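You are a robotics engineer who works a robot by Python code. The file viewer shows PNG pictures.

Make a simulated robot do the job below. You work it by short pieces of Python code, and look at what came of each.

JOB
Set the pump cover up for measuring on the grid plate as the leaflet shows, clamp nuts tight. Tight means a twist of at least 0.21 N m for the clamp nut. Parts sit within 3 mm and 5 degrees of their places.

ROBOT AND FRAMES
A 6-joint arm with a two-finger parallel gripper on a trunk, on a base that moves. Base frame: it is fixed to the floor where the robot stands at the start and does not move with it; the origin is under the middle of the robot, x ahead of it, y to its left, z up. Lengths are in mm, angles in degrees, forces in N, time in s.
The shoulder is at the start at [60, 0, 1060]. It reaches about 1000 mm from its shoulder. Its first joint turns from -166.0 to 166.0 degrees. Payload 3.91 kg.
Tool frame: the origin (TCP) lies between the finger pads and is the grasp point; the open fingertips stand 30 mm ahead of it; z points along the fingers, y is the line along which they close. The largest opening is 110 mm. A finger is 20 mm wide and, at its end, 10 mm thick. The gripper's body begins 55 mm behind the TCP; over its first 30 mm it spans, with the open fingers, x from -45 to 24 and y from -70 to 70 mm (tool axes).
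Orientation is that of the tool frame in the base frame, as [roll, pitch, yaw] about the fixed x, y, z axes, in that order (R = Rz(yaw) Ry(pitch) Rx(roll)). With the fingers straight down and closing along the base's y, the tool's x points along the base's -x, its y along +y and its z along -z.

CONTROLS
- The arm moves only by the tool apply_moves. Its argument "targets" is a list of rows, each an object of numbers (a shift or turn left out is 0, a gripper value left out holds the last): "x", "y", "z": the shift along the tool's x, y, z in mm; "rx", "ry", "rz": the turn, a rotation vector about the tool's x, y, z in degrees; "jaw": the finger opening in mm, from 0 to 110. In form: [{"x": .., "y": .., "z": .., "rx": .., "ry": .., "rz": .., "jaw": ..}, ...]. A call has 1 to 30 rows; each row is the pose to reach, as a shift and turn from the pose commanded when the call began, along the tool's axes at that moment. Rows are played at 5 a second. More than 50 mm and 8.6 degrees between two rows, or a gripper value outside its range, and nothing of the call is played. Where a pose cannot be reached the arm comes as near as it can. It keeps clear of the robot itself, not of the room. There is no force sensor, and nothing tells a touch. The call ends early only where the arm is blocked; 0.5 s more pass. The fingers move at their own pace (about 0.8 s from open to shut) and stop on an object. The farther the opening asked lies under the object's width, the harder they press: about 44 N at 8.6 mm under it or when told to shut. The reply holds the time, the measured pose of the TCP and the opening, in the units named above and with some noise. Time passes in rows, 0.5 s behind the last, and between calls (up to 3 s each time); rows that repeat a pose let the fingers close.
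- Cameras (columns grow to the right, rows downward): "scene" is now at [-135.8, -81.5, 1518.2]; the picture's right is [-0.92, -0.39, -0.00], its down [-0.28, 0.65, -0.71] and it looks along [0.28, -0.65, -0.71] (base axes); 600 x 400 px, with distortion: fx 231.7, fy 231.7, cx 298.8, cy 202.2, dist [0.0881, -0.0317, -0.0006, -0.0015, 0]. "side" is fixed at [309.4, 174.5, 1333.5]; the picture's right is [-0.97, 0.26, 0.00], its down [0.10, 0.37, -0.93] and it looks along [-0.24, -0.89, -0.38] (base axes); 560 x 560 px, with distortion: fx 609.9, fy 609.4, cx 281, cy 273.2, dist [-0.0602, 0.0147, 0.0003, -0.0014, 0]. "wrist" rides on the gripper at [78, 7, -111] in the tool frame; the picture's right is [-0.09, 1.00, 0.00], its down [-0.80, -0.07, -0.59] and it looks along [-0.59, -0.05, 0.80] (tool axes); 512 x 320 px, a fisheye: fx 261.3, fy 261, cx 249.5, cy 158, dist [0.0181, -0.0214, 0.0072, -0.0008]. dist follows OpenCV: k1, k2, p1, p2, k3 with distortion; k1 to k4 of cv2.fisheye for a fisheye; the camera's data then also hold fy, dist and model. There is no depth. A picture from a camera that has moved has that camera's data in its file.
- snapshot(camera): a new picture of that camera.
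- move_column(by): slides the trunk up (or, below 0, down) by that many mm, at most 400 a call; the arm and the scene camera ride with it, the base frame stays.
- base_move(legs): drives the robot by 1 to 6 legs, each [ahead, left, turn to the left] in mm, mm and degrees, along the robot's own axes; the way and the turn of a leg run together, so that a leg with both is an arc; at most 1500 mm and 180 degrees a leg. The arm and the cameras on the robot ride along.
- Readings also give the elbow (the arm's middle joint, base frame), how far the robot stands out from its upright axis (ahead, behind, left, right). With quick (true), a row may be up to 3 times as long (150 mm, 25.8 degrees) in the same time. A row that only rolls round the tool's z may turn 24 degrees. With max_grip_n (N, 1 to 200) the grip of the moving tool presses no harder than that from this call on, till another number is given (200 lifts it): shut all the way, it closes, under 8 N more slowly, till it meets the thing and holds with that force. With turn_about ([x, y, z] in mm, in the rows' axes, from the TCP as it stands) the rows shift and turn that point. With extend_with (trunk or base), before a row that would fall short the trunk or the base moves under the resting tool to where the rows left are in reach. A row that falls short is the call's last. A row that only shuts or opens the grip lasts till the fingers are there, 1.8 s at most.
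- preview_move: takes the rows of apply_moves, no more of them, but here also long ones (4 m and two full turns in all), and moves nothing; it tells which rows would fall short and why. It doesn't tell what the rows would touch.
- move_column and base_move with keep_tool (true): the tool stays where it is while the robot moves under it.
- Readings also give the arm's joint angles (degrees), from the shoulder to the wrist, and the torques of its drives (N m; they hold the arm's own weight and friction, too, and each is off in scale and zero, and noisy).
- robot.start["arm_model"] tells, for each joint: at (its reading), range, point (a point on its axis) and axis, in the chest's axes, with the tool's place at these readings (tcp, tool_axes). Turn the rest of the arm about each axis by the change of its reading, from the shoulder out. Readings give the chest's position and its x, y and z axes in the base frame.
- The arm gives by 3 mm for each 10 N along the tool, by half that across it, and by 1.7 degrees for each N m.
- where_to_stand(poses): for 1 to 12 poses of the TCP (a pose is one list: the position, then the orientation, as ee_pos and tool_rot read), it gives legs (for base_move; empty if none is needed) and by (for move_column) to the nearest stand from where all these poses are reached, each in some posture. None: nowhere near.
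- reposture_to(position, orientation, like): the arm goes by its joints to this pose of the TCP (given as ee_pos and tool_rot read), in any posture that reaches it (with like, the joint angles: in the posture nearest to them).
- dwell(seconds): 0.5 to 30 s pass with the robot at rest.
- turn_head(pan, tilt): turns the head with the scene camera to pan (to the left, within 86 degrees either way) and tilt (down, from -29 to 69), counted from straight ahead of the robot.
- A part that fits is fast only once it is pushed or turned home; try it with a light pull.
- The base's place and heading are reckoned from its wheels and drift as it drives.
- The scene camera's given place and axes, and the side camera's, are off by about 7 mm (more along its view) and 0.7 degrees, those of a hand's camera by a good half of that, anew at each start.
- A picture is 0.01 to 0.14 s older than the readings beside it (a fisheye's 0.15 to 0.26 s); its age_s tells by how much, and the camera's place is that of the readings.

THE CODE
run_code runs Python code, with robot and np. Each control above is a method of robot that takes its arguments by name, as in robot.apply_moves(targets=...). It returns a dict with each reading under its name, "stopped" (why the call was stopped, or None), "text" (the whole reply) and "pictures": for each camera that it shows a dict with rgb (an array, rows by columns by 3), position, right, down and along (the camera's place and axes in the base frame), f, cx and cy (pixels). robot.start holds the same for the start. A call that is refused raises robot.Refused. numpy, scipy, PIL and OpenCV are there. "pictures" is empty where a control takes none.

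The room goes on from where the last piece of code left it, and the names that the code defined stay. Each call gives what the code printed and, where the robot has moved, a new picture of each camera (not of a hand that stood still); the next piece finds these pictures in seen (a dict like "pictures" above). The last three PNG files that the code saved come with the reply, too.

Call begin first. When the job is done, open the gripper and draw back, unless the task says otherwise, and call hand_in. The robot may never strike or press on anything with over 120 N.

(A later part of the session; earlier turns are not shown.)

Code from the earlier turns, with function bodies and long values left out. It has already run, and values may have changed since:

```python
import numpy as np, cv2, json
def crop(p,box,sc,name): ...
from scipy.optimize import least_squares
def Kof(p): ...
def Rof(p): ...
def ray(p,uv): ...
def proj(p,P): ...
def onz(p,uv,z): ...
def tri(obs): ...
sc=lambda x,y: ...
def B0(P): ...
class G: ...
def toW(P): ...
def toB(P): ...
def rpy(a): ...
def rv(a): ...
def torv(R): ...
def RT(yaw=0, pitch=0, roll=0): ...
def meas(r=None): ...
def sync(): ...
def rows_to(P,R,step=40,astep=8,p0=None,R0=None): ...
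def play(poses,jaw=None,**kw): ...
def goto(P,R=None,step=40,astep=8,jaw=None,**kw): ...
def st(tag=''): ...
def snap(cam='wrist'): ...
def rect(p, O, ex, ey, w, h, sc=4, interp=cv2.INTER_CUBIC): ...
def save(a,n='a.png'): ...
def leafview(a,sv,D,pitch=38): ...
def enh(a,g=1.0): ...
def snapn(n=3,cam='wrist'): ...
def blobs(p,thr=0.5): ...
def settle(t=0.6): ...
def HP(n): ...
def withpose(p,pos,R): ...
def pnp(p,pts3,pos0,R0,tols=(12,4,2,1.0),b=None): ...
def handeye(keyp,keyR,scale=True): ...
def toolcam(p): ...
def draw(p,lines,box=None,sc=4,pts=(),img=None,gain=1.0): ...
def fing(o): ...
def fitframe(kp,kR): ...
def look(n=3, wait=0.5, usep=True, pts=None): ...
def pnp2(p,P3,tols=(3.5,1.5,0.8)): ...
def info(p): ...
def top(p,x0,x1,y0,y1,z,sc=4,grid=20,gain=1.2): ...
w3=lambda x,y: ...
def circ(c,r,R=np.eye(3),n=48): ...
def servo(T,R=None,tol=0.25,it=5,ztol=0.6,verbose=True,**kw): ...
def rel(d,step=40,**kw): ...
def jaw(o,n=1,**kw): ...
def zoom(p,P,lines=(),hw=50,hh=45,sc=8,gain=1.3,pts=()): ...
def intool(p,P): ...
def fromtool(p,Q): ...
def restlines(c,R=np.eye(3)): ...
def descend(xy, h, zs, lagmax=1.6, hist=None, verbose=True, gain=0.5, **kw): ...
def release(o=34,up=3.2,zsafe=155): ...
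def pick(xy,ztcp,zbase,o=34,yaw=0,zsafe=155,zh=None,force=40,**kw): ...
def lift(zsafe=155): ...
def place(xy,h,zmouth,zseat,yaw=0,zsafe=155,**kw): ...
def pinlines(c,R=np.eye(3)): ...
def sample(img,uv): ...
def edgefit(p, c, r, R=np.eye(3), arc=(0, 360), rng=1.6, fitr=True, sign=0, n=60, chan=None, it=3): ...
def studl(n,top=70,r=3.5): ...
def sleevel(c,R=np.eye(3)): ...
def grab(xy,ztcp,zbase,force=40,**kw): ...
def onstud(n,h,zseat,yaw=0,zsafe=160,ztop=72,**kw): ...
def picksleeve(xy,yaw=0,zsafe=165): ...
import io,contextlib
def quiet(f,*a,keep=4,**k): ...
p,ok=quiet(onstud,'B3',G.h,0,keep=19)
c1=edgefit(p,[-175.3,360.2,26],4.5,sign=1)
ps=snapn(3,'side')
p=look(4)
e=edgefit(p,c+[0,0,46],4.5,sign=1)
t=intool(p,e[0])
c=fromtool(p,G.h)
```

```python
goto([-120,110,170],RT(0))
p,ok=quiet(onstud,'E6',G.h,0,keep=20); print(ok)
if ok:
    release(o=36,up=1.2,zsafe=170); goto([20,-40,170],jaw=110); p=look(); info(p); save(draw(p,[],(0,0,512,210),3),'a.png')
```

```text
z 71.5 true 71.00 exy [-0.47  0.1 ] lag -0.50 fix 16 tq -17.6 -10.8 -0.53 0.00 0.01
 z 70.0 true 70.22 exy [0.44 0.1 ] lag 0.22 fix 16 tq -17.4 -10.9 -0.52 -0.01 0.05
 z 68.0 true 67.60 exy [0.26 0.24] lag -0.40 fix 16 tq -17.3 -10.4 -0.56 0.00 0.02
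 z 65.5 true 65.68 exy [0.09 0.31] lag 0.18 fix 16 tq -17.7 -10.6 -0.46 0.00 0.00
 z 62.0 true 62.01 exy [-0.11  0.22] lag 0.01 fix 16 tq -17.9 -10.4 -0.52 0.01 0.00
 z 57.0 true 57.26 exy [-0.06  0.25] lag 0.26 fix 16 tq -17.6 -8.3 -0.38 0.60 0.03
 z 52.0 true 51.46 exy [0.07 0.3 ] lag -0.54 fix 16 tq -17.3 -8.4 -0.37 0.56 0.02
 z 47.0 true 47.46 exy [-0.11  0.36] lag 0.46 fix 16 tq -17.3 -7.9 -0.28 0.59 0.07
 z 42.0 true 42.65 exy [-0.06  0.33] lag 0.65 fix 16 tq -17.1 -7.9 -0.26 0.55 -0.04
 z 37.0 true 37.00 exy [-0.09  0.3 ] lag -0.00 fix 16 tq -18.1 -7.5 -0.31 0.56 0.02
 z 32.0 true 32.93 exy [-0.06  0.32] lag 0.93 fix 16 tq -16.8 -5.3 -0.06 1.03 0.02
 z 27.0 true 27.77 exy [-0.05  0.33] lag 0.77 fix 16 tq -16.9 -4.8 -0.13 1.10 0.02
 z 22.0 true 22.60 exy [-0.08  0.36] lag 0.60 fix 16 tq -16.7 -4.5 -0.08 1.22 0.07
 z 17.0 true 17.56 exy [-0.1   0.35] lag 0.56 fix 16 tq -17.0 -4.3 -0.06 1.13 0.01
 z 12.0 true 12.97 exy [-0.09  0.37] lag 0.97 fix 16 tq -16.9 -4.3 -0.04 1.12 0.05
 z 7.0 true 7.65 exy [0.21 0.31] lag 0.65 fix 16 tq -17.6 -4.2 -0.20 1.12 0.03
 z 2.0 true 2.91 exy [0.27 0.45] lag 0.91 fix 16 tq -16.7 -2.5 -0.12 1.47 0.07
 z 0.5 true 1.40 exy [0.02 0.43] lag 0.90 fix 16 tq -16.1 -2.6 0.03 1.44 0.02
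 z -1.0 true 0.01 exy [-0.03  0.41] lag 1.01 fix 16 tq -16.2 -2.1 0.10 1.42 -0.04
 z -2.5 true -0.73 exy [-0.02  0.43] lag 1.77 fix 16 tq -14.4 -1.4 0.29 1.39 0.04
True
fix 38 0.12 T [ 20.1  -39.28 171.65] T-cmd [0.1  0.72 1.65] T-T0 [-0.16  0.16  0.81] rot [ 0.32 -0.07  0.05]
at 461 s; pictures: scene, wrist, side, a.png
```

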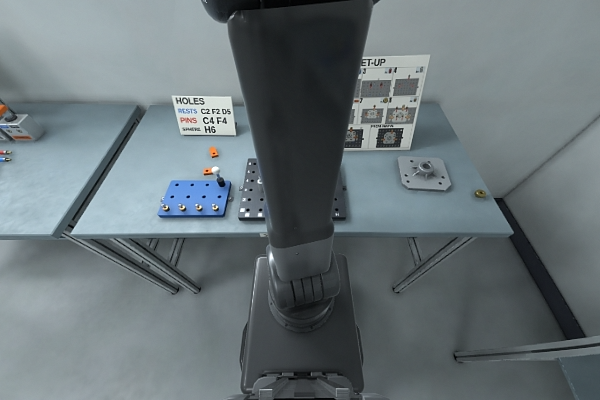

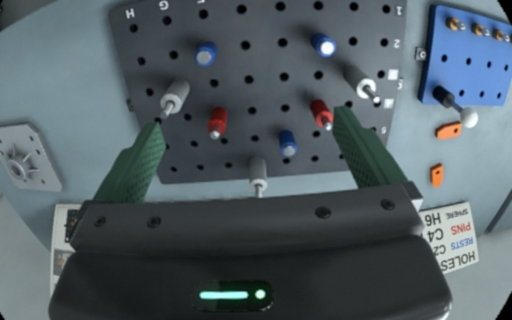

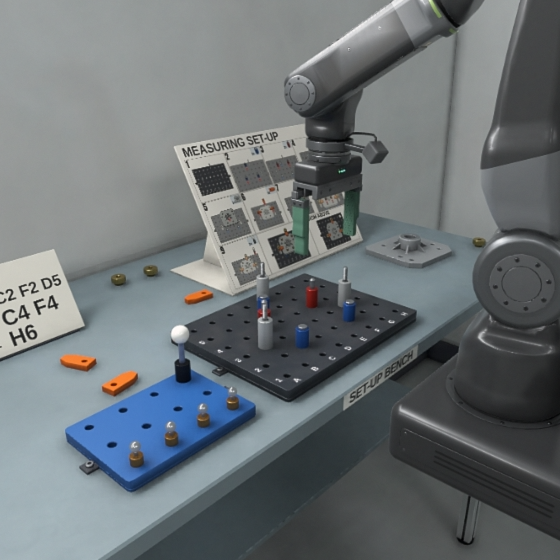

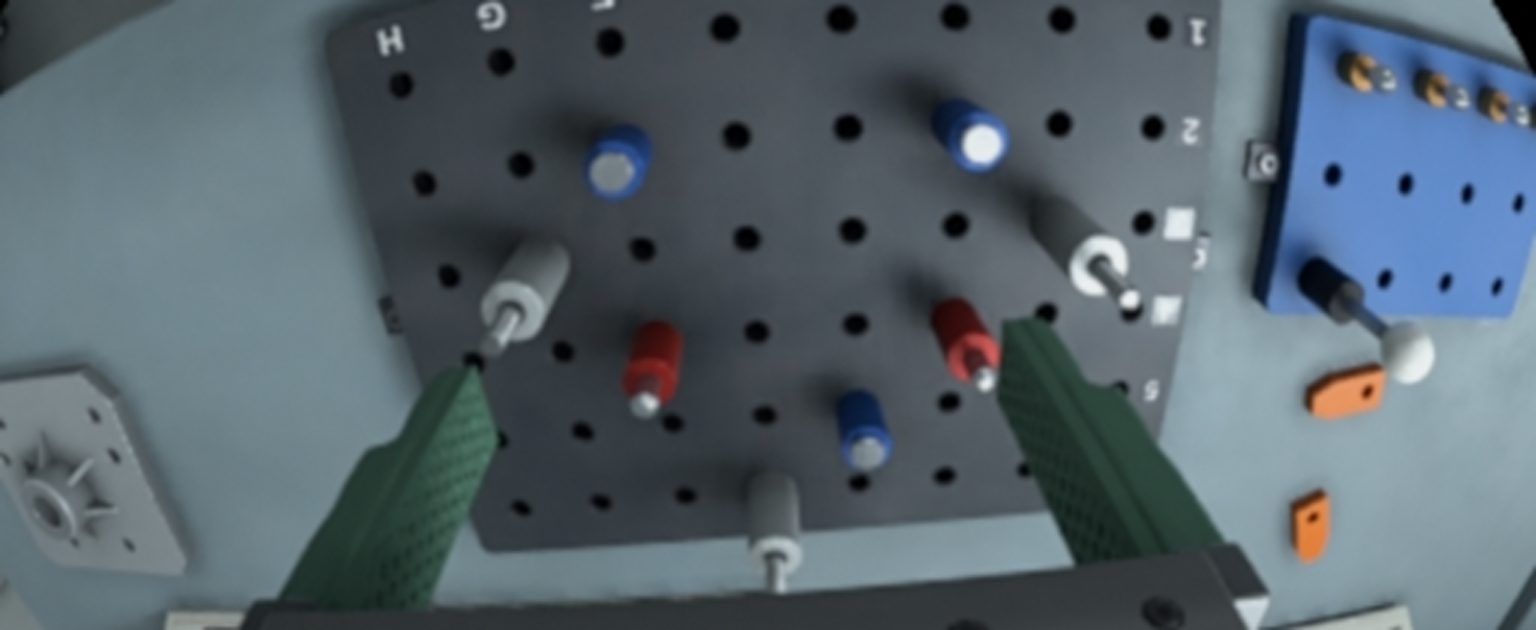

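```python
def descend(xy,h,zs,lagmax=1.6,verbose=True,gain=0.5,zmouth=None,lim=0.7,**kw):
    xy=np.array(xy,float); p=look(2,**kw); off=fromtool(p,h)-G.cp; offz=[off[2]]; ref=None
    for z in zs:
        if zmouth is not None and z<zmouth and ref is None: ref=off[:2].copy()
        goto(np.r_[xy,z]-off,step=6)
        p=look(2,wait=0.5,**kw); c=fromtool(p,h); o=c-G.cp; lag=o[2]-np.median(offz)
        tq=G.last['joint torques']
        if verbose: print(f' z {z:.1f} true {c[2]:.2f} exy {c[:2]-xy} lag {lag:.2f} fix {p["fix"]} tq {tq[1]:.1f} {tq[3]:.1f} {tq[4]:.2f} {tq[5]:.2f} {tq[6]:.2f}')
        if lag>lagmax: return p,False
        off[:2]+=gain*(o[:2]-off[:2])
        if ref is not None: off[:2]=np.clip(off[:2],ref-lim,ref+lim)
        if lag<0.8: offz.append(o[2]); off[2]=np.median(offz)
    return p,True
G.cv=[]
goto([300,0,170],RT(0)); goto([380,30,130],RT(-90)); p=look(); info(p); G.cv.append(p)
goto([457,20,120],RT(-185.3)); p=look(); info(p); G.cv.append(p); st()
goto([457,64.5,90],RT(-185.3)); p=look(); info(p); G.cv.append(p)
for i,p in enumerate(G.cv): save(draw(p,[],(100,0,400,210),4,gain=1.2),'abc'[i]+'.png')
```

```text
fix 0 0 T [380.57  30.71 129.59] T-cmd [ 0.57  0.71 -0.41] T-T0 [ 0.  0. -0.] rot [-0.    0.15  0.24]
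fix 5 0.15 T [457.56  20.35 119.7 ] T-cmd [ 0.56  0.35 -0.3 ] T-T0 [ 0.88 -0.36 -0.07] rot [-0.27  0.17  0.21]
 tcp [456.63  20.93 120.2 ] err [-0.37  0.93  0.2 ] rot err [-0.24  0.18  0.27] open 109.8 q [43.0, 43.7, 0.0, 72.2, 0.0, 64.3, 142.6]
fix 0 0 T [456.8   66.42  89.97] T-cmd [-0.2   1.92 -0.03] T-T0 [ 0. -0. -0.] rot [-0.22  0.17  0.15]
at 471 s; pictures: scene, wrist, side, a.png, b.png, c.png
```

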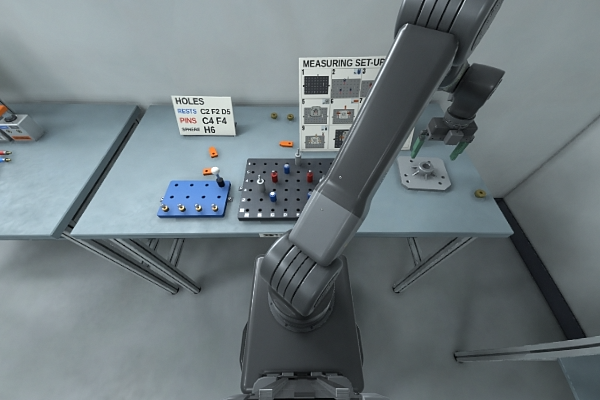

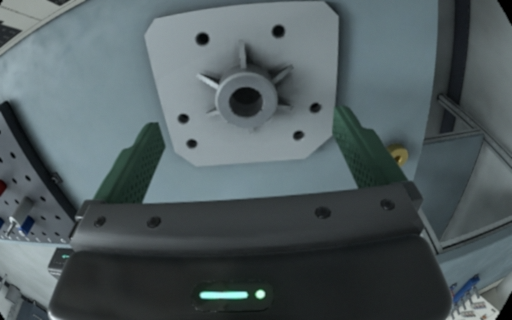

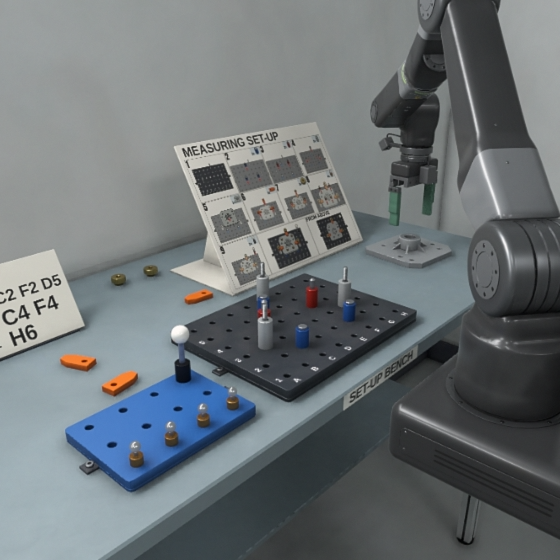

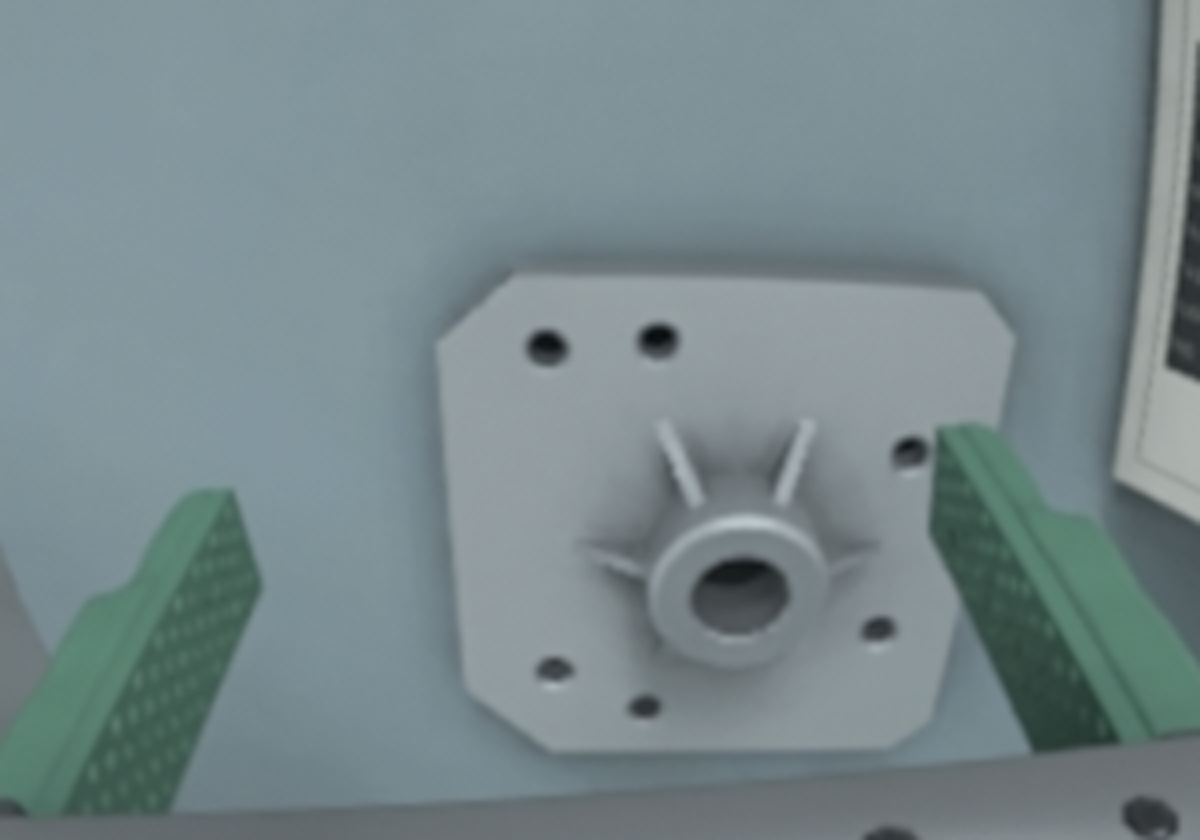

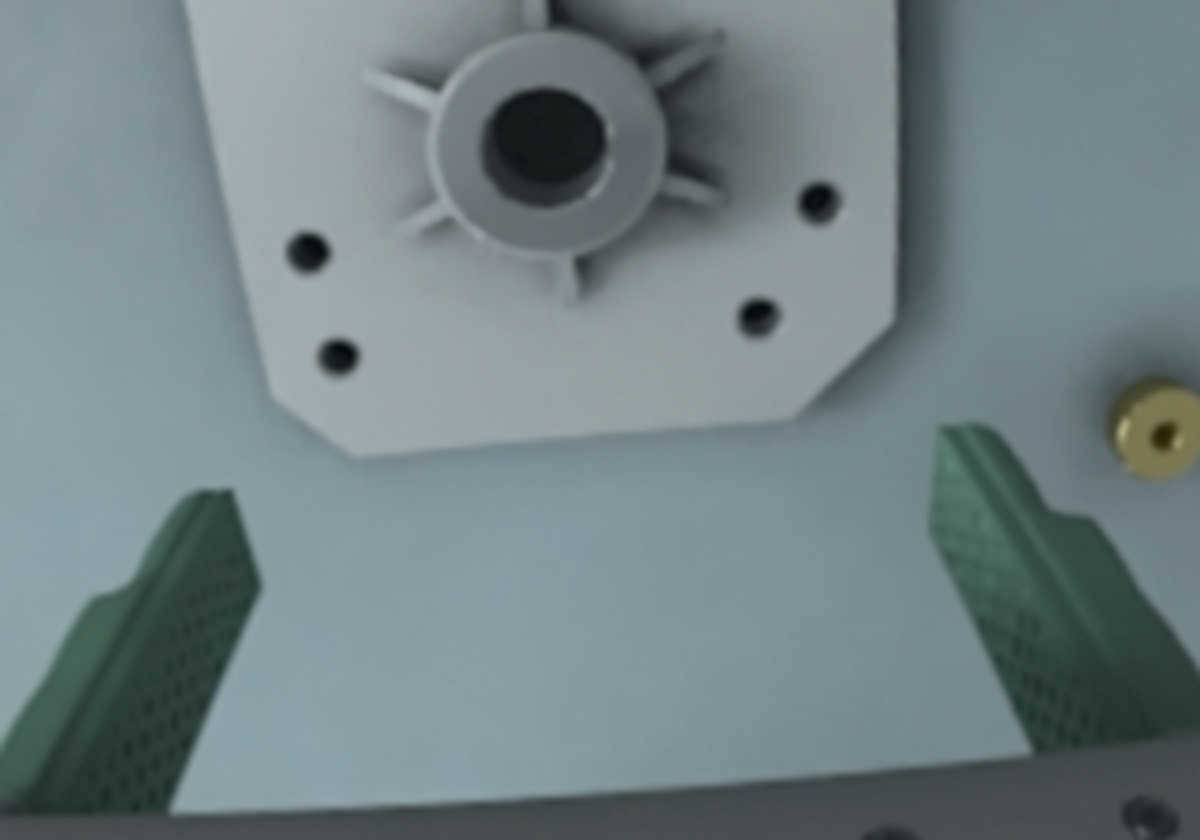

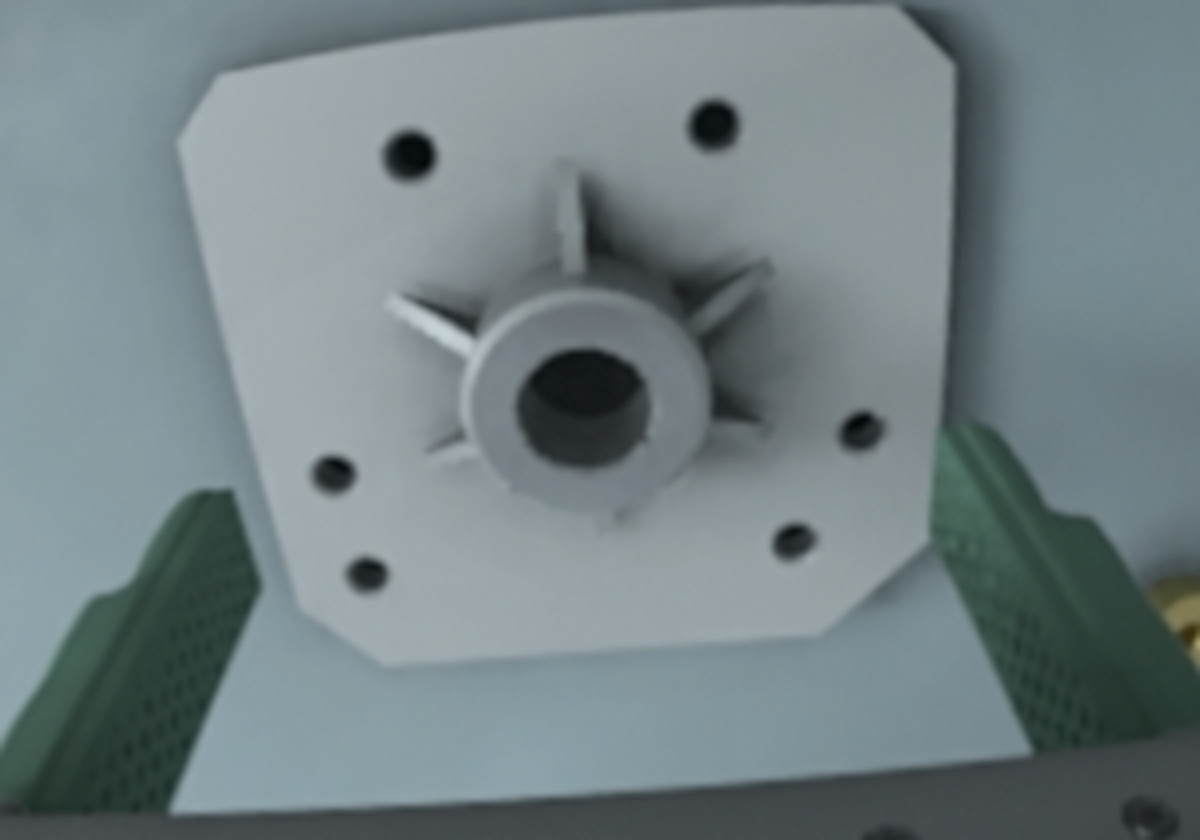

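```python
w4=lambda x,y:(100+(x+.5)/4-.5,(y+.5)/4-.5)
a,b,c=G.cv; d=G.sv2[2]
T={'pinR':[(a,658,340),(b,308,251),(c,333,473)],'pinL':[(a,645,706),(b,819,202),(c,861,430)],'bR':[(a,547,347),(b,339,357),(c,368,575)],'bL':[(a,554,669),(b,758,317),(c,794,540)],'fR':[(a,909,451),(c,409,156)],'fL':[(a,878,629),(c,713,125)],'boss':[(a,740,597),(b,546,147),(c,584,408)]}
for k,o in T.items(): print(k,*tri([(p,w4(x,y)) for p,x,y in o]))
print('rib top',tri([(a,w4(786,503)),(c,w4(472,352))]), tri([(a,w4(806,424)),(c,w4(392,300))]))
H={}
for k,o in T.items():
    if k=='boss': continue
    for p,x,y in o:
        e=edgefit(p,onz(p,[w4(x,y)],-8)[0],5.2,sign=1); H.setdefault(k,{})[id(p)]=e[0]; print(k,e)
for z in(18,20):
  for p,x,y in T['boss']: print(z,edgefit(p,onz(p,[w4(x,y)],z)[0],12,sign=1))
```

```text
pinR [394.12  47.63  -9.22] [0.46, 0.63, 1.0]
pinL [514.67  36.16  -9.8 ] [0.23, 0.48, 0.61]
bR [393.63  19.23  -9.05] [0.09, 0.66, 0.7]
bL [496.81   9.46  -9.48] [0.34, 0.5, 0.67]
fR [430.26 114.44  -8.68] [0.49, 0.67]
fL [490.33 109.06  -8.8 ] [0.41, 0.63]
boss [456.74  63.88  17.17] [0.38, 0.83, 1.14]
rib top (array([435.41,  76.66,   7.68]), [0.44, 0.58]) (array([419.45,  85.37,  -7.07]), [0.74, 0.93])
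pinR (array([394.25,  47.2 ,  -8.  ]), np.float64(4.829961686678251), np.float64(0.03273794197945412))
pinR (array([394.96,  47.58,  -8.  ]), np.float64(5.093414593710225), np.float64(0.04448592253825325))
pinR (array([393.7 ,  48.23,  -8.  ]), np.float64(4.952600877277761), np.float64(0.04206487953464587))
pinL (array([513.55,  35.78,  -8.  ]), np.float64(4.780488111361348), np.float64(0.031153925368777095))
pinL (array([514.79,  36.51,  -8.  ]), np.float64(4.935047426737597), np.float64(0.02855904995470361))
pinL (array([513.8 ,  36.79,  -8.  ]), np.float64(4.881485763370093), np.float64(0.049312107481187376))
bR (array([393.66,  19.12,  -8.  ]), np.float64(4.931998575391062), np.float64(0.02585472409554751))
bR (array([394.43,  19.68,  -8.  ]), np.float64(4.909948271297105), np.float64(0.04032520117667921))
bR (array([393.07,  19.93,  -8.  ]), np.float64(5.011116672841202), np.float64(0.05863850404295842))
bL (array([495.91,   9.33,  -8.  ]), np.float64(4.855625727743055), np.float64(0.06997941491427048))
bL (array([497.14,  10.04,  -8.  ]), np.float64(4.95572251277815), np.float64(0.040018935262414096))
bL (array([495.86,  10.22,  -8.  ]), np.float64(4.992960959538093), np.float64(0.057227550969230406))
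fR (array([430.61, 113.86,  -8.  ]), np.float64(4.836317108709821), np.float64(0.04446065108472104))
fR (array([430.14, 115.03,  -8.  ]), np.float64(5.191788589692781), np.float64(0.046419214728799674))
fL (array([489.98, 108.48,  -8.  ]), np.float64(4.794728274665714), np.float64(0.050990212334693474))
fL (array([490.07, 109.48,  -8.  ]), np.float64(5.04135575227584), np.float64(0.04512893001591986))
18 (array([456.47,  63.43,  18.  ]), np.float64(12.515145409735876), np.float64(0.09921840326928338))
18 (array([456.98,  64.03,  18.  ]), np.float64(12.615726583148843), np.float64(0.05808846631499599))
18 (array([455.83,  64.09,  18.  ]), np.float64(12.79577757451425), np.float64(0.05540232783080038))
20 (array([455.07,  63.22,  20.  ]), np.float64(12.408308537916824), np.float64(0.0928133935260122))
20 (array([457.14,  64.37,  20.  ]), np.float64(12.50130783888115), np.float64(0.06236656737719819))
20 (array([456.01,  64.97,  20.  ]), np.float64(12.66730593453261), np.float64(0.051524691992298005))
at 471 s; pictures: none, as the robot has not moved
```

```python
CH={'pinL':(-60,20),'pinR':(60,20),'bL':(-44.8,48),'bR':(58,48),'fL':(-29.8,-49.8),'fR':(30,-49.8)}
def coverfit(p,c0,R0,keys=None,full=False,show=False):
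    # c0: cover origin on the flange top (plate origin when placed), R0 its axes. Returns the fitted c,R
    keys=keys or list(CH); M=np.array([list(CH[k])+[0] for k in keys],float); c,R=np.array(c0,float),R0
    for it in range(2):
        uv=[];ok=[]
        for m in M:
            q=proj(p,c+R@m)[0]
            if not(8<q[0]<504 and 8<q[1]<190): ok.append(False); uv.append(q); continue
            e=edgefit(p,c+R@m,5.0,R,sign=1,rng=2.5 if it==0 else 1.2); uv.append(proj(p,e[0])[0]); ok.append(e[2]<0.2 and 4.3<e[1]<5.7)
        uv=np.array(uv);ok=np.array(ok)
        def mk(x): return c+R@x[:3],R@rv(x[3:])
        def res(x):
            cc,RR=mk(x); return np.r_[(proj(p,cc+M[ok]@RR.T)-uv[ok]).ravel()/0.15,x[2]/1.0,x[3:5]/(2 if full else 0.2)]
        s=least_squares(res,np.zeros(6)); c,R=mk(s.x)
    print('cover fit',[k for k,o in zip(keys,ok) if o],'rms px',np.sqrt((s.fun[:-3]**2).mean()).round(2)*0.15)
    return c,R
p=G.cv[2]; c,R=coverfit(p,[455.6,62.4,-8],rv([0,0,174.6])); print(c,torv(R))
bc=c+R@[0,-1.6,0]; print(bc)
jaw(66); goto([457,64.5,62],step=10); p=look(usep=False); c,R=coverfit(p,c,R); bc=c+R@[0,-1.6,0]; print(bc,torv(R),p['T'])
e=intool(p,bc); print('boss in tool',e, 'yaw err',torv(R@RT(0)@p['R'].T))
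rel(np.r_[(bc-p['T'])[:2],bc[2]+42.5-p['T'][2]],step=5); p=look(usep=False); c,R=coverfit(p,c,R); bc=c+R@[0,-1.6,0]; print('boss in tool',intool(p,bc))
def coverl(c,R): return [circ(c+R@[x,y,0],5,R) for x,y in CH.values()]+[circ(c+R@[0,-1.6,26],22.5,R),circ(c+R@[0,-1.6,26],12.6,R)]
save(draw(p,coverl(c,R),(100,0,400,210),4,gain=1.2))
```

```text
cover fit ['pinL', 'pinR', 'bL', 'bR', 'fL', 'fR'] rms px 0.033
[455.63  62.87  -6.92] [ -0.19  -0.09 174.64]
[455.78  64.46  -6.91]
cover fit ['pinL', 'bL', 'fL', 'fR'] rms px 0.1935
[456.46  64.52  -7.1 ] [  0.15  -0.2  174.41] [457.49  65.85  62.82]
boss in tool [-1.52 -1.05 69.91] yaw err [ 0.07  0.21 -0.46]
cover fit ['pinR', 'bL', 'fL', 'fR'] rms px 0.5865
boss in tool [ 1.04 -0.9  40.82]
at 477 s; pictures: scene, wrist, side, a.png
```

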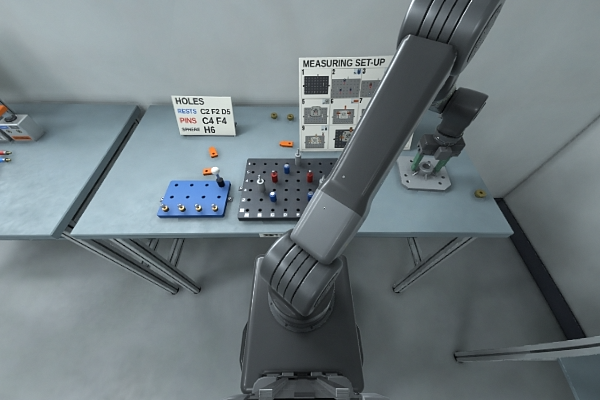

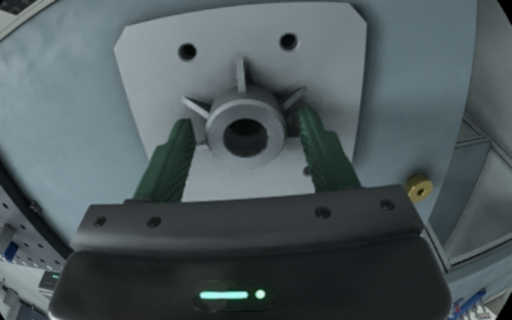

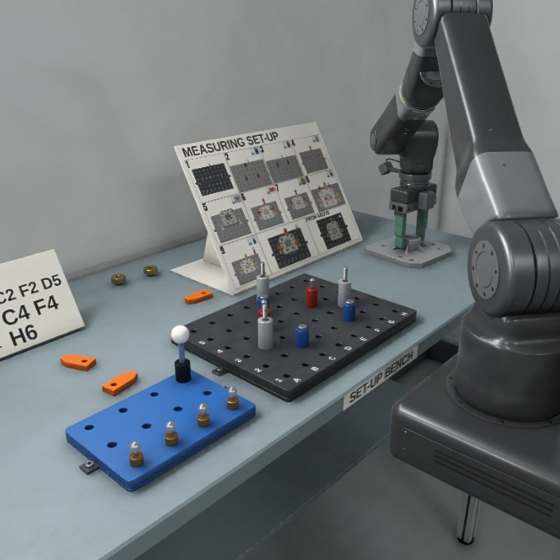

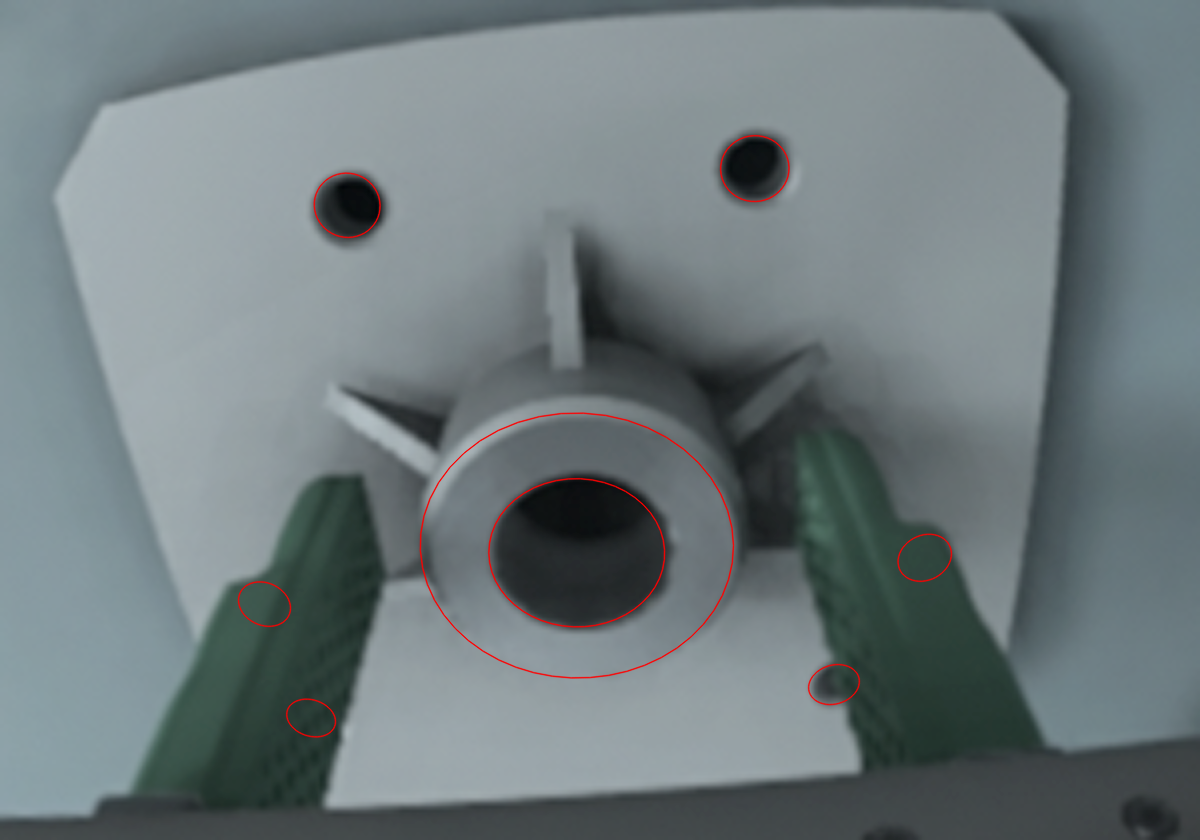

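```python
def linepts(p,A,B,nrm,rng=2.0,n=14):
    img=cv2.GaussianBlur(p['rgb'].astype(np.float32),(0,0),0.5)
    from scipy.ndimage import gaussian_filter1d as gf
    t=np.linspace(0,1,n)[:,None]; Q=np.array(A)*(1-t)+np.array(B)*t; s=np.arange(-rng,rng+.01,0.1)
    P=Q[:,None,:]+s[None,:,None]*np.array(nrm); I=sample(img,proj(p,P.reshape(-1,3)).reshape(n,len(s),2))
    m=np.linalg.norm(gf(I,3,axis=1,order=1,mode='nearest'),axis=2); W=np.maximum(m-0.6*m.max(1)[:,None],0)
    return (W*s).sum(1)/np.maximum(W.sum(1),1e-9)
pp=G.cv[2]; cc,RR=coverfit(pp,[455.6,62.4,-8],rv([0,0,174.6]))
for nm,A,B,N in[('front',(-60,-75),(60,-75),(0,-1)),('left',(-78,-55),(-78,15),(-1,0)),('right',(78,-55),(78,40),(1,0)),('back',(-45,76),(50,76),(0,1))]:
    f=lambda q:cc+RR@[q[0],q[1],0]; print(nm,linepts(pp,f(A),f(B),RR@[N[0],N[1],0],3))
for k in CH: e=edgefit(pp,cc+RR@[*CH[k],0],5,RR,sign=1); print(k,(e[0]-cc)@RR,e[1])
e=edgefit(pp,cc+RR@[0,-1.6,26],12.6,RR,sign=1); print((e[0]-cc)@RR,e[1])
tq0=G.last['joint torques']
jaw(0,max_grip_n=200); p=look(usep=False); print(G.last['opening']); c1,R1=coverfit(p,c,R,['fL','fR']); print(intool(p,c1),torv(R1@RT(0)@p['R'].T))
G.cc=intool(p,c1); G.cRt=p['R'].T@R1
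rel([0,0,25],step=4); p=look(4,usep=False); print(tq0,G.last['joint torques'],G.last['opening']); info(p)
c2,R2=coverfit(p,fromtool(p,G.cc),p['R']@G.cRt,['fL','fR']); print(intool(p,c2),torv(R2@RT(0)@p['R'].T))
save(draw(p,coverl(c2,R2),(100,0,400,210),4,gain=1.2))
```

```text
cover fit ['pinL', 'pinR', 'bL', 'bR', 'fL', 'fR'] rms px 0.033
front [-0.55 -0.54 -0.36  0.01  0.57  1.25  2.1   0.11 -1.68 -1.59 -1.66 -1.71 -1.76 -1.77]
left [0.45 0.48 0.44 0.44 0.41 0.46 0.44 0.4  0.49 0.46 0.4  0.49 0.32 0.47]
right [-0.48 -0.37 -0.46 -0.34 -0.35 -0.39 -0.54 -0.38 -0.34 -0.37 -0.36 -0.29 -0.32 -0.31]
back [ 0.05 -0.16  0.29 -0.07  0.29  0.07 -0.2   0.23 -0.14  0.21  0.03 -0.1   0.32 -0.17]
pinL [-60.06  19.97  -0.  ] 4.841776237688875
pinR [59.99 19.93 -0.  ] 4.924610098553212
bL [-44.76  48.03   0.  ] 4.971284004163311
bR [58.01 48.01  0.  ] 4.973128060277978
fL [-29.82 -49.82   0.  ] 5.00739756108391
fR [ 30.03 -49.74  -0.  ] 5.157702828103116
[-0.16 -1.7  26.  ] 12.7686542671685
48.1
cover fit ['fL', 'fR'] rms px 0.0
[-0.81 -0.38 42.19] [ 0.4  -0.03 -0.02]
[-0.68, -25.73, 0.19, -11.07, -0.55, -0.03, 0.05] [-0.68, -29.64, 0.03, -14.65, -0.87, -0.03, -0.02] 47.9
fix 0 0 T [456.51  63.7   60.67] T-cmd [0.55 0.54 1.09] T-T0 [ 0. -0. -0.] rot [-0.05  0.1   0.13]
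cover fit ['fL', 'fR'] rms px 0.0015
[-0.88 -0.53 42.29] [ 0.39 -0.03 -0.14]
at 480 s; pictures: scene, wrist, side, a.png
```

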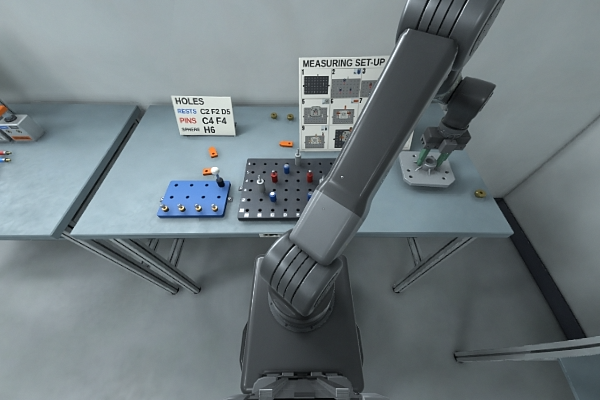

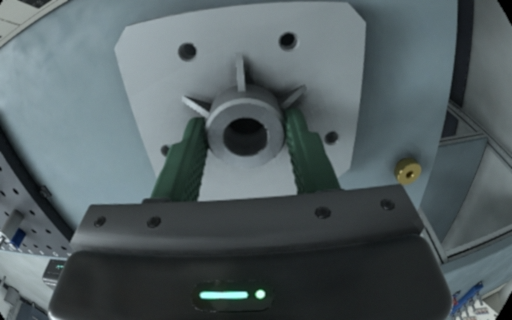

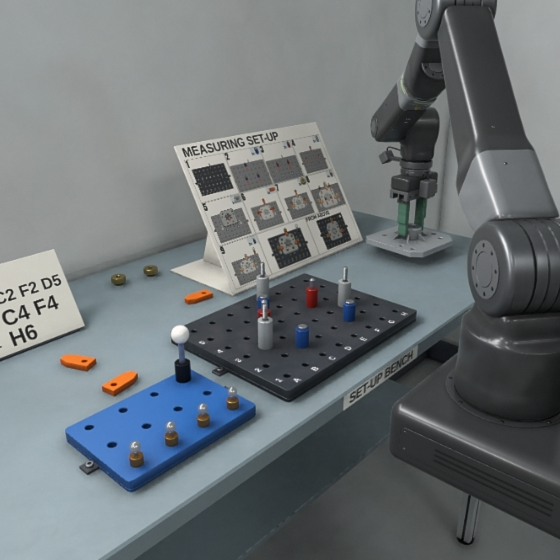

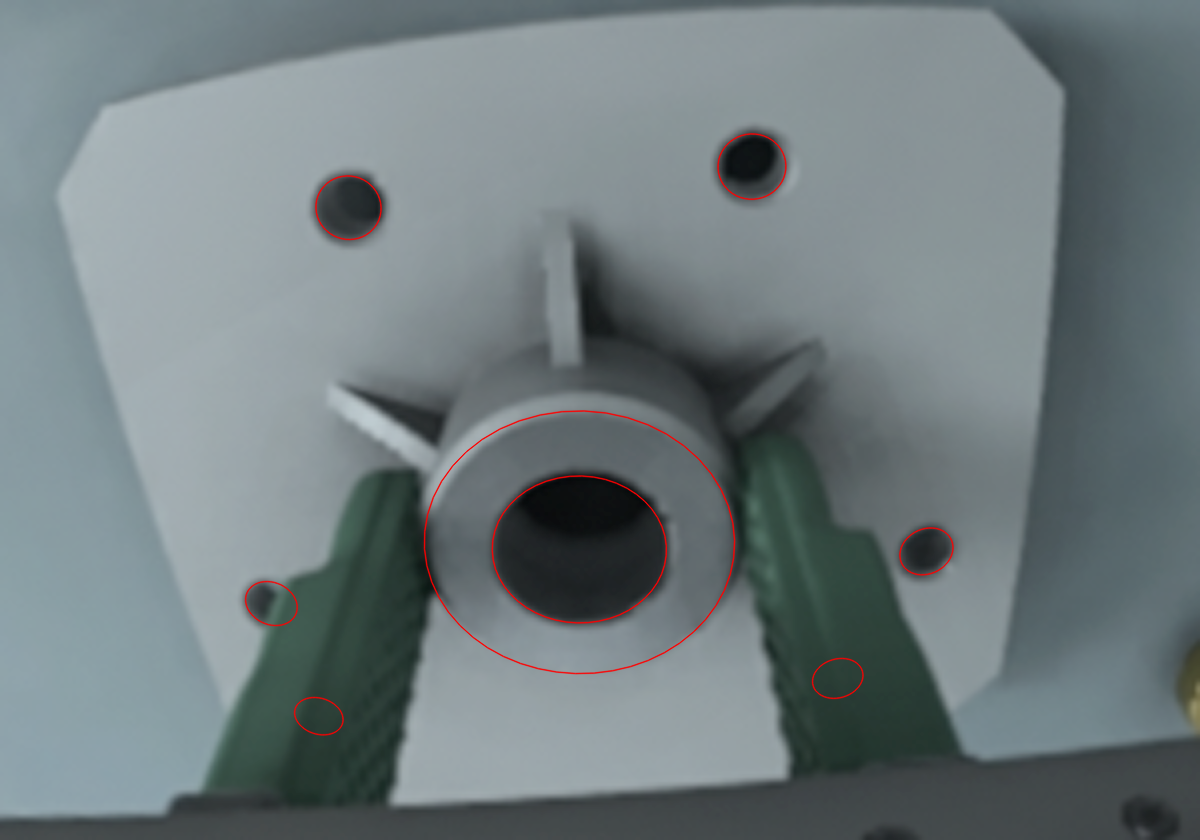

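```python
def coverfit2(p,c,R,keys=('fL','fR','pinL')):
    M=np.array([list(CH[k])+[0] for k in keys]+[[-0.1,-1.7,26]],float); rad=[5]*len(keys)+[12.7]
    for it in range(2):
        E=[edgefit(p,c+R@m,r_,R,sign=1,rng=1.8 if it==0 else 1.1) for m,r_ in zip(M,rad)]
        uv=np.array([proj(p,e[0])[0] for e in E]); w=np.array([1]*len(keys)+[0.5])[:,None]
        def mk(x): return c+R@x[:3],R@rv(x[3:])
        def res(x):
            cc,RR=mk(x); return np.r_[((proj(p,cc+M@RR.T)-uv)*w).ravel()/0.15,x[2]/1.0,x[3:5]/0.5]
        s=least_squares(res,np.zeros(6)); c,R=mk(s.x)
    return c,R,np.abs(s.fun[:-3]).max()*0.15
c2,R2,e=coverfit2(p,c2,R2); G.cc=intool(p,c2); G.cRt=p['R'].T@R2; print(G.cc,torv(RT(0)@G.cRt),e)
goto([456,40,165],step=20); goto([300,-10,165],step=25); goto([300,-10,165],RT(-90),astep=4); goto([290,-10,165],RT(0),astep=4); goto([0,0,165],step=25); goto([0,0,135],step=10)
def visible(p,P,c,R):
    # plate holes not hidden by the cover
    out=[]
    for q in P:
        hid=False
        for dz in(0,-12):
            t=(c[2]+dz-q[2])/(p['position'][2]-q[2]); x=(q+(p['position']-q)*t-c)@R
            hid|=abs(x[0])<84 and abs(x[1])<82
        if not hid: out.append(q)
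    return np.array(out)
def lookc(n=3):
    p=look(n,usep=False); c=fromtool(p,G.cc); R=p['R']@G.cRt
    q=pnp2(p,np.vstack([visible(p,np.array([HP(n) for n in G.free]),c,R),G.extra]))
    if q is not None: p=q; p['R']=Rof(p)@G.Rc.T; p['T']=p['position']-p['R']@G.pc
    c,R,e=coverfit2(p,fromtool(p,G.cc),p['R']@G.cRt); return p,c,R,e
p,c,R,e=lookc(4); info(p); print(c,torv(R),e,intool(p,c),torv(RT(0)@p['R'].T@R))
save(draw(p,coverl(c,R),(0,0,512,210),3,gain=1.2,pts=p['m3']))
```

```text
[-0.89 -0.53 42.26] [-0.35 -0.42 -0.2 ] 0.05673216954089355
fix 10 0.17 T [  1.08  -0.41 133.59] T-cmd [ 1.08 -0.41 -1.41] T-T0 [-0.19 -0.34  0.5 ] rot [-0.04 -0.08 -0.26]
[ 0.78  0.52 90.4 ] [-0.66  0.15 -0.53] 0.15165622891062472 [-0.96  0.37 43.18] [-0.61  0.23 -0.27]
at 496 s; pictures: scene, wrist, side, a.png
```

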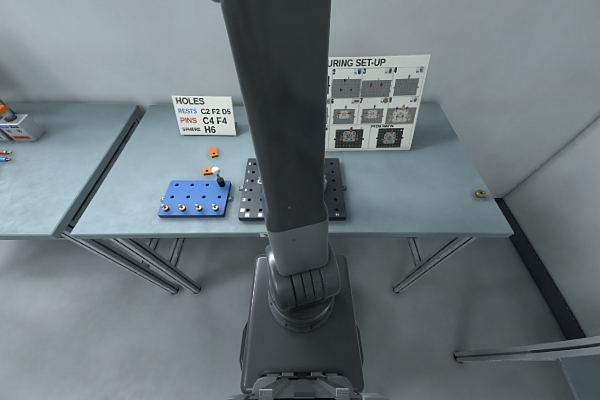

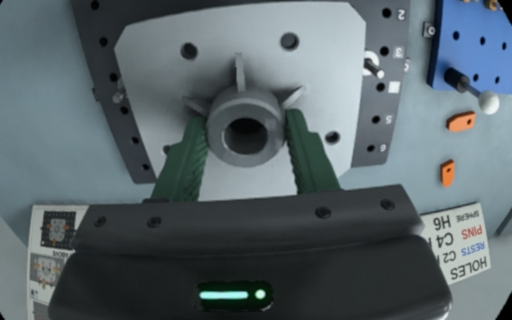

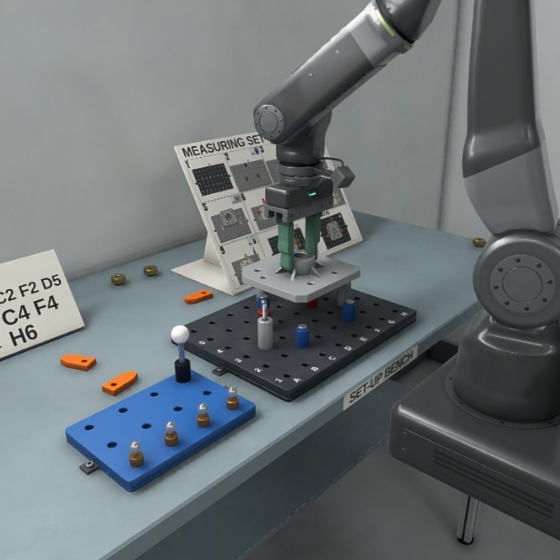

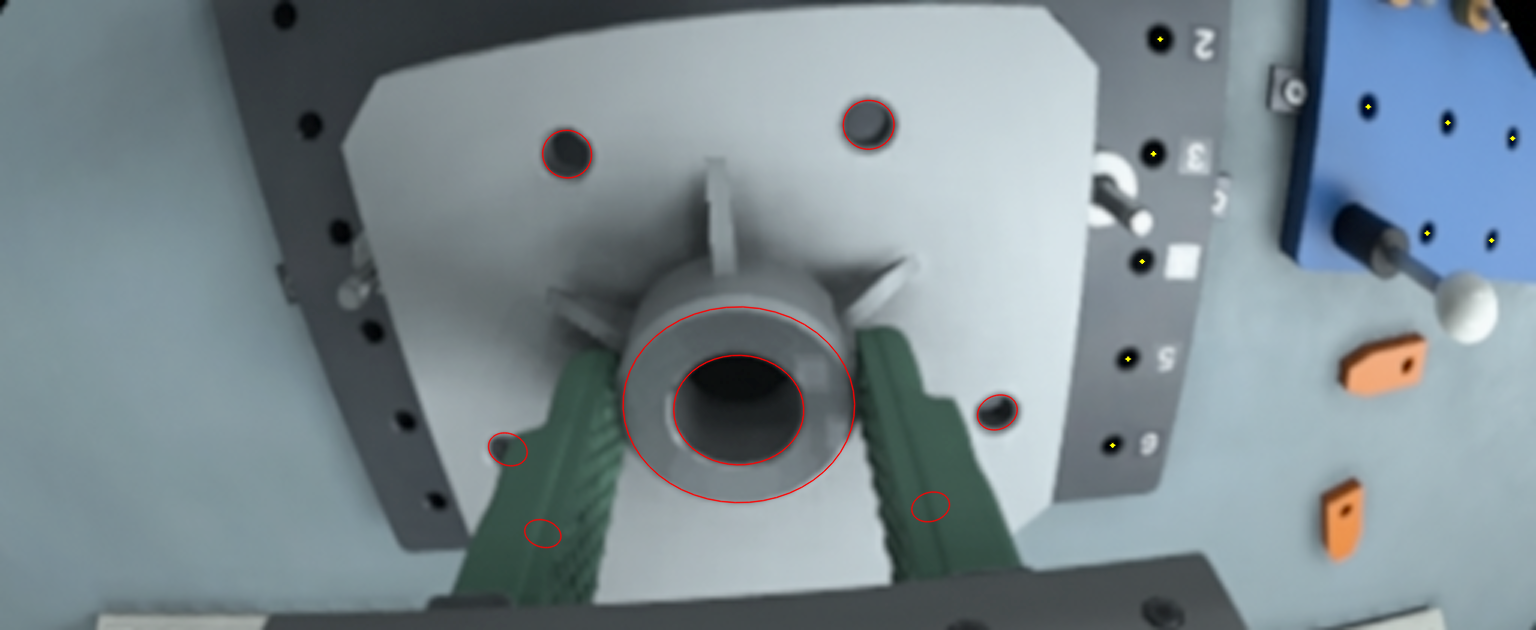

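```python
G.cc=intool(p,c); G.cRt=p['R'].T@R
def pinerr(c,R): return [(c+R@[x,20,-12])[:2]-[x,20] for x in(-60,60)]
def cstep(z,gain=0.7,rot=True):
    global p,c,R
    w=torv(R.T); w=w*[0.6,0.6,0.8]*(1 if rot else 0)
    m=c+R@[0,20,-12]; Rn=rv(w)@G.cR
    # turn about the point between the pin holes
    arm=m-p['T']; d=np.r_[gain*(np.array([0,20])-m[:2]),z-m[2]]-(rv(w)@arm-arm)
    goto(G.cp+d,Rn,step=5); p,c,R,e=lookc(3); G.cc=intool(p,c); G.cRt=p['R'].T@R
    tq=G.last['joint torques']
    print(f'z {z} bottom {(c+R@[0,20,-12])[2]:.2f} pins',*pinerr(c,R),'rot',torv(R),'fix',p['fix'],'e %.2f'%e,'Tz-cmd %.2f'%(p['T'][2]-G.cp[2]),'tq',tq[1],tq[3],tq[4:])
cstep(62,1); cstep(58); cstep(55)
save(draw(p,coverl(c,R),(0,0,512,210),3,gain=1.2,pts=p['m3']))
ps=snapn(4,'side'); save(zoom(ps,[0,0,50],hw=80,hh=50,sc=6),'b.png')
```

```text
z 62 bottom 63.19 pins [-1.12 -0.24] [-1.13 -0.25] rot [-0.44  0.37 -0.  ] fix 14 e 0.10 Tz-cmd -0.08 tq -14.98 -12.33 [-0.76, -0.06, 0.01]
z 58 bottom 58.22 pins [-0.66  0.78] [-0.66  0.76] rot [ 0.   -0.11 -0.01] fix 14 e 0.12 Tz-cmd 0.04 tq -15.33 -11.82 [-0.75, 0.05, 0.04]
z 55 bottom 55.28 pins [0.25 0.29] [0.25 0.31] rot [ 0.01 -0.17  0.01] fix 13 e 0.11 Tz-cmd 0.31 tq -15.31 -12.31 [-0.75, -0.05, 0.0]
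at 500 s; pictures: scene, wrist, side, a.png, b.png
```

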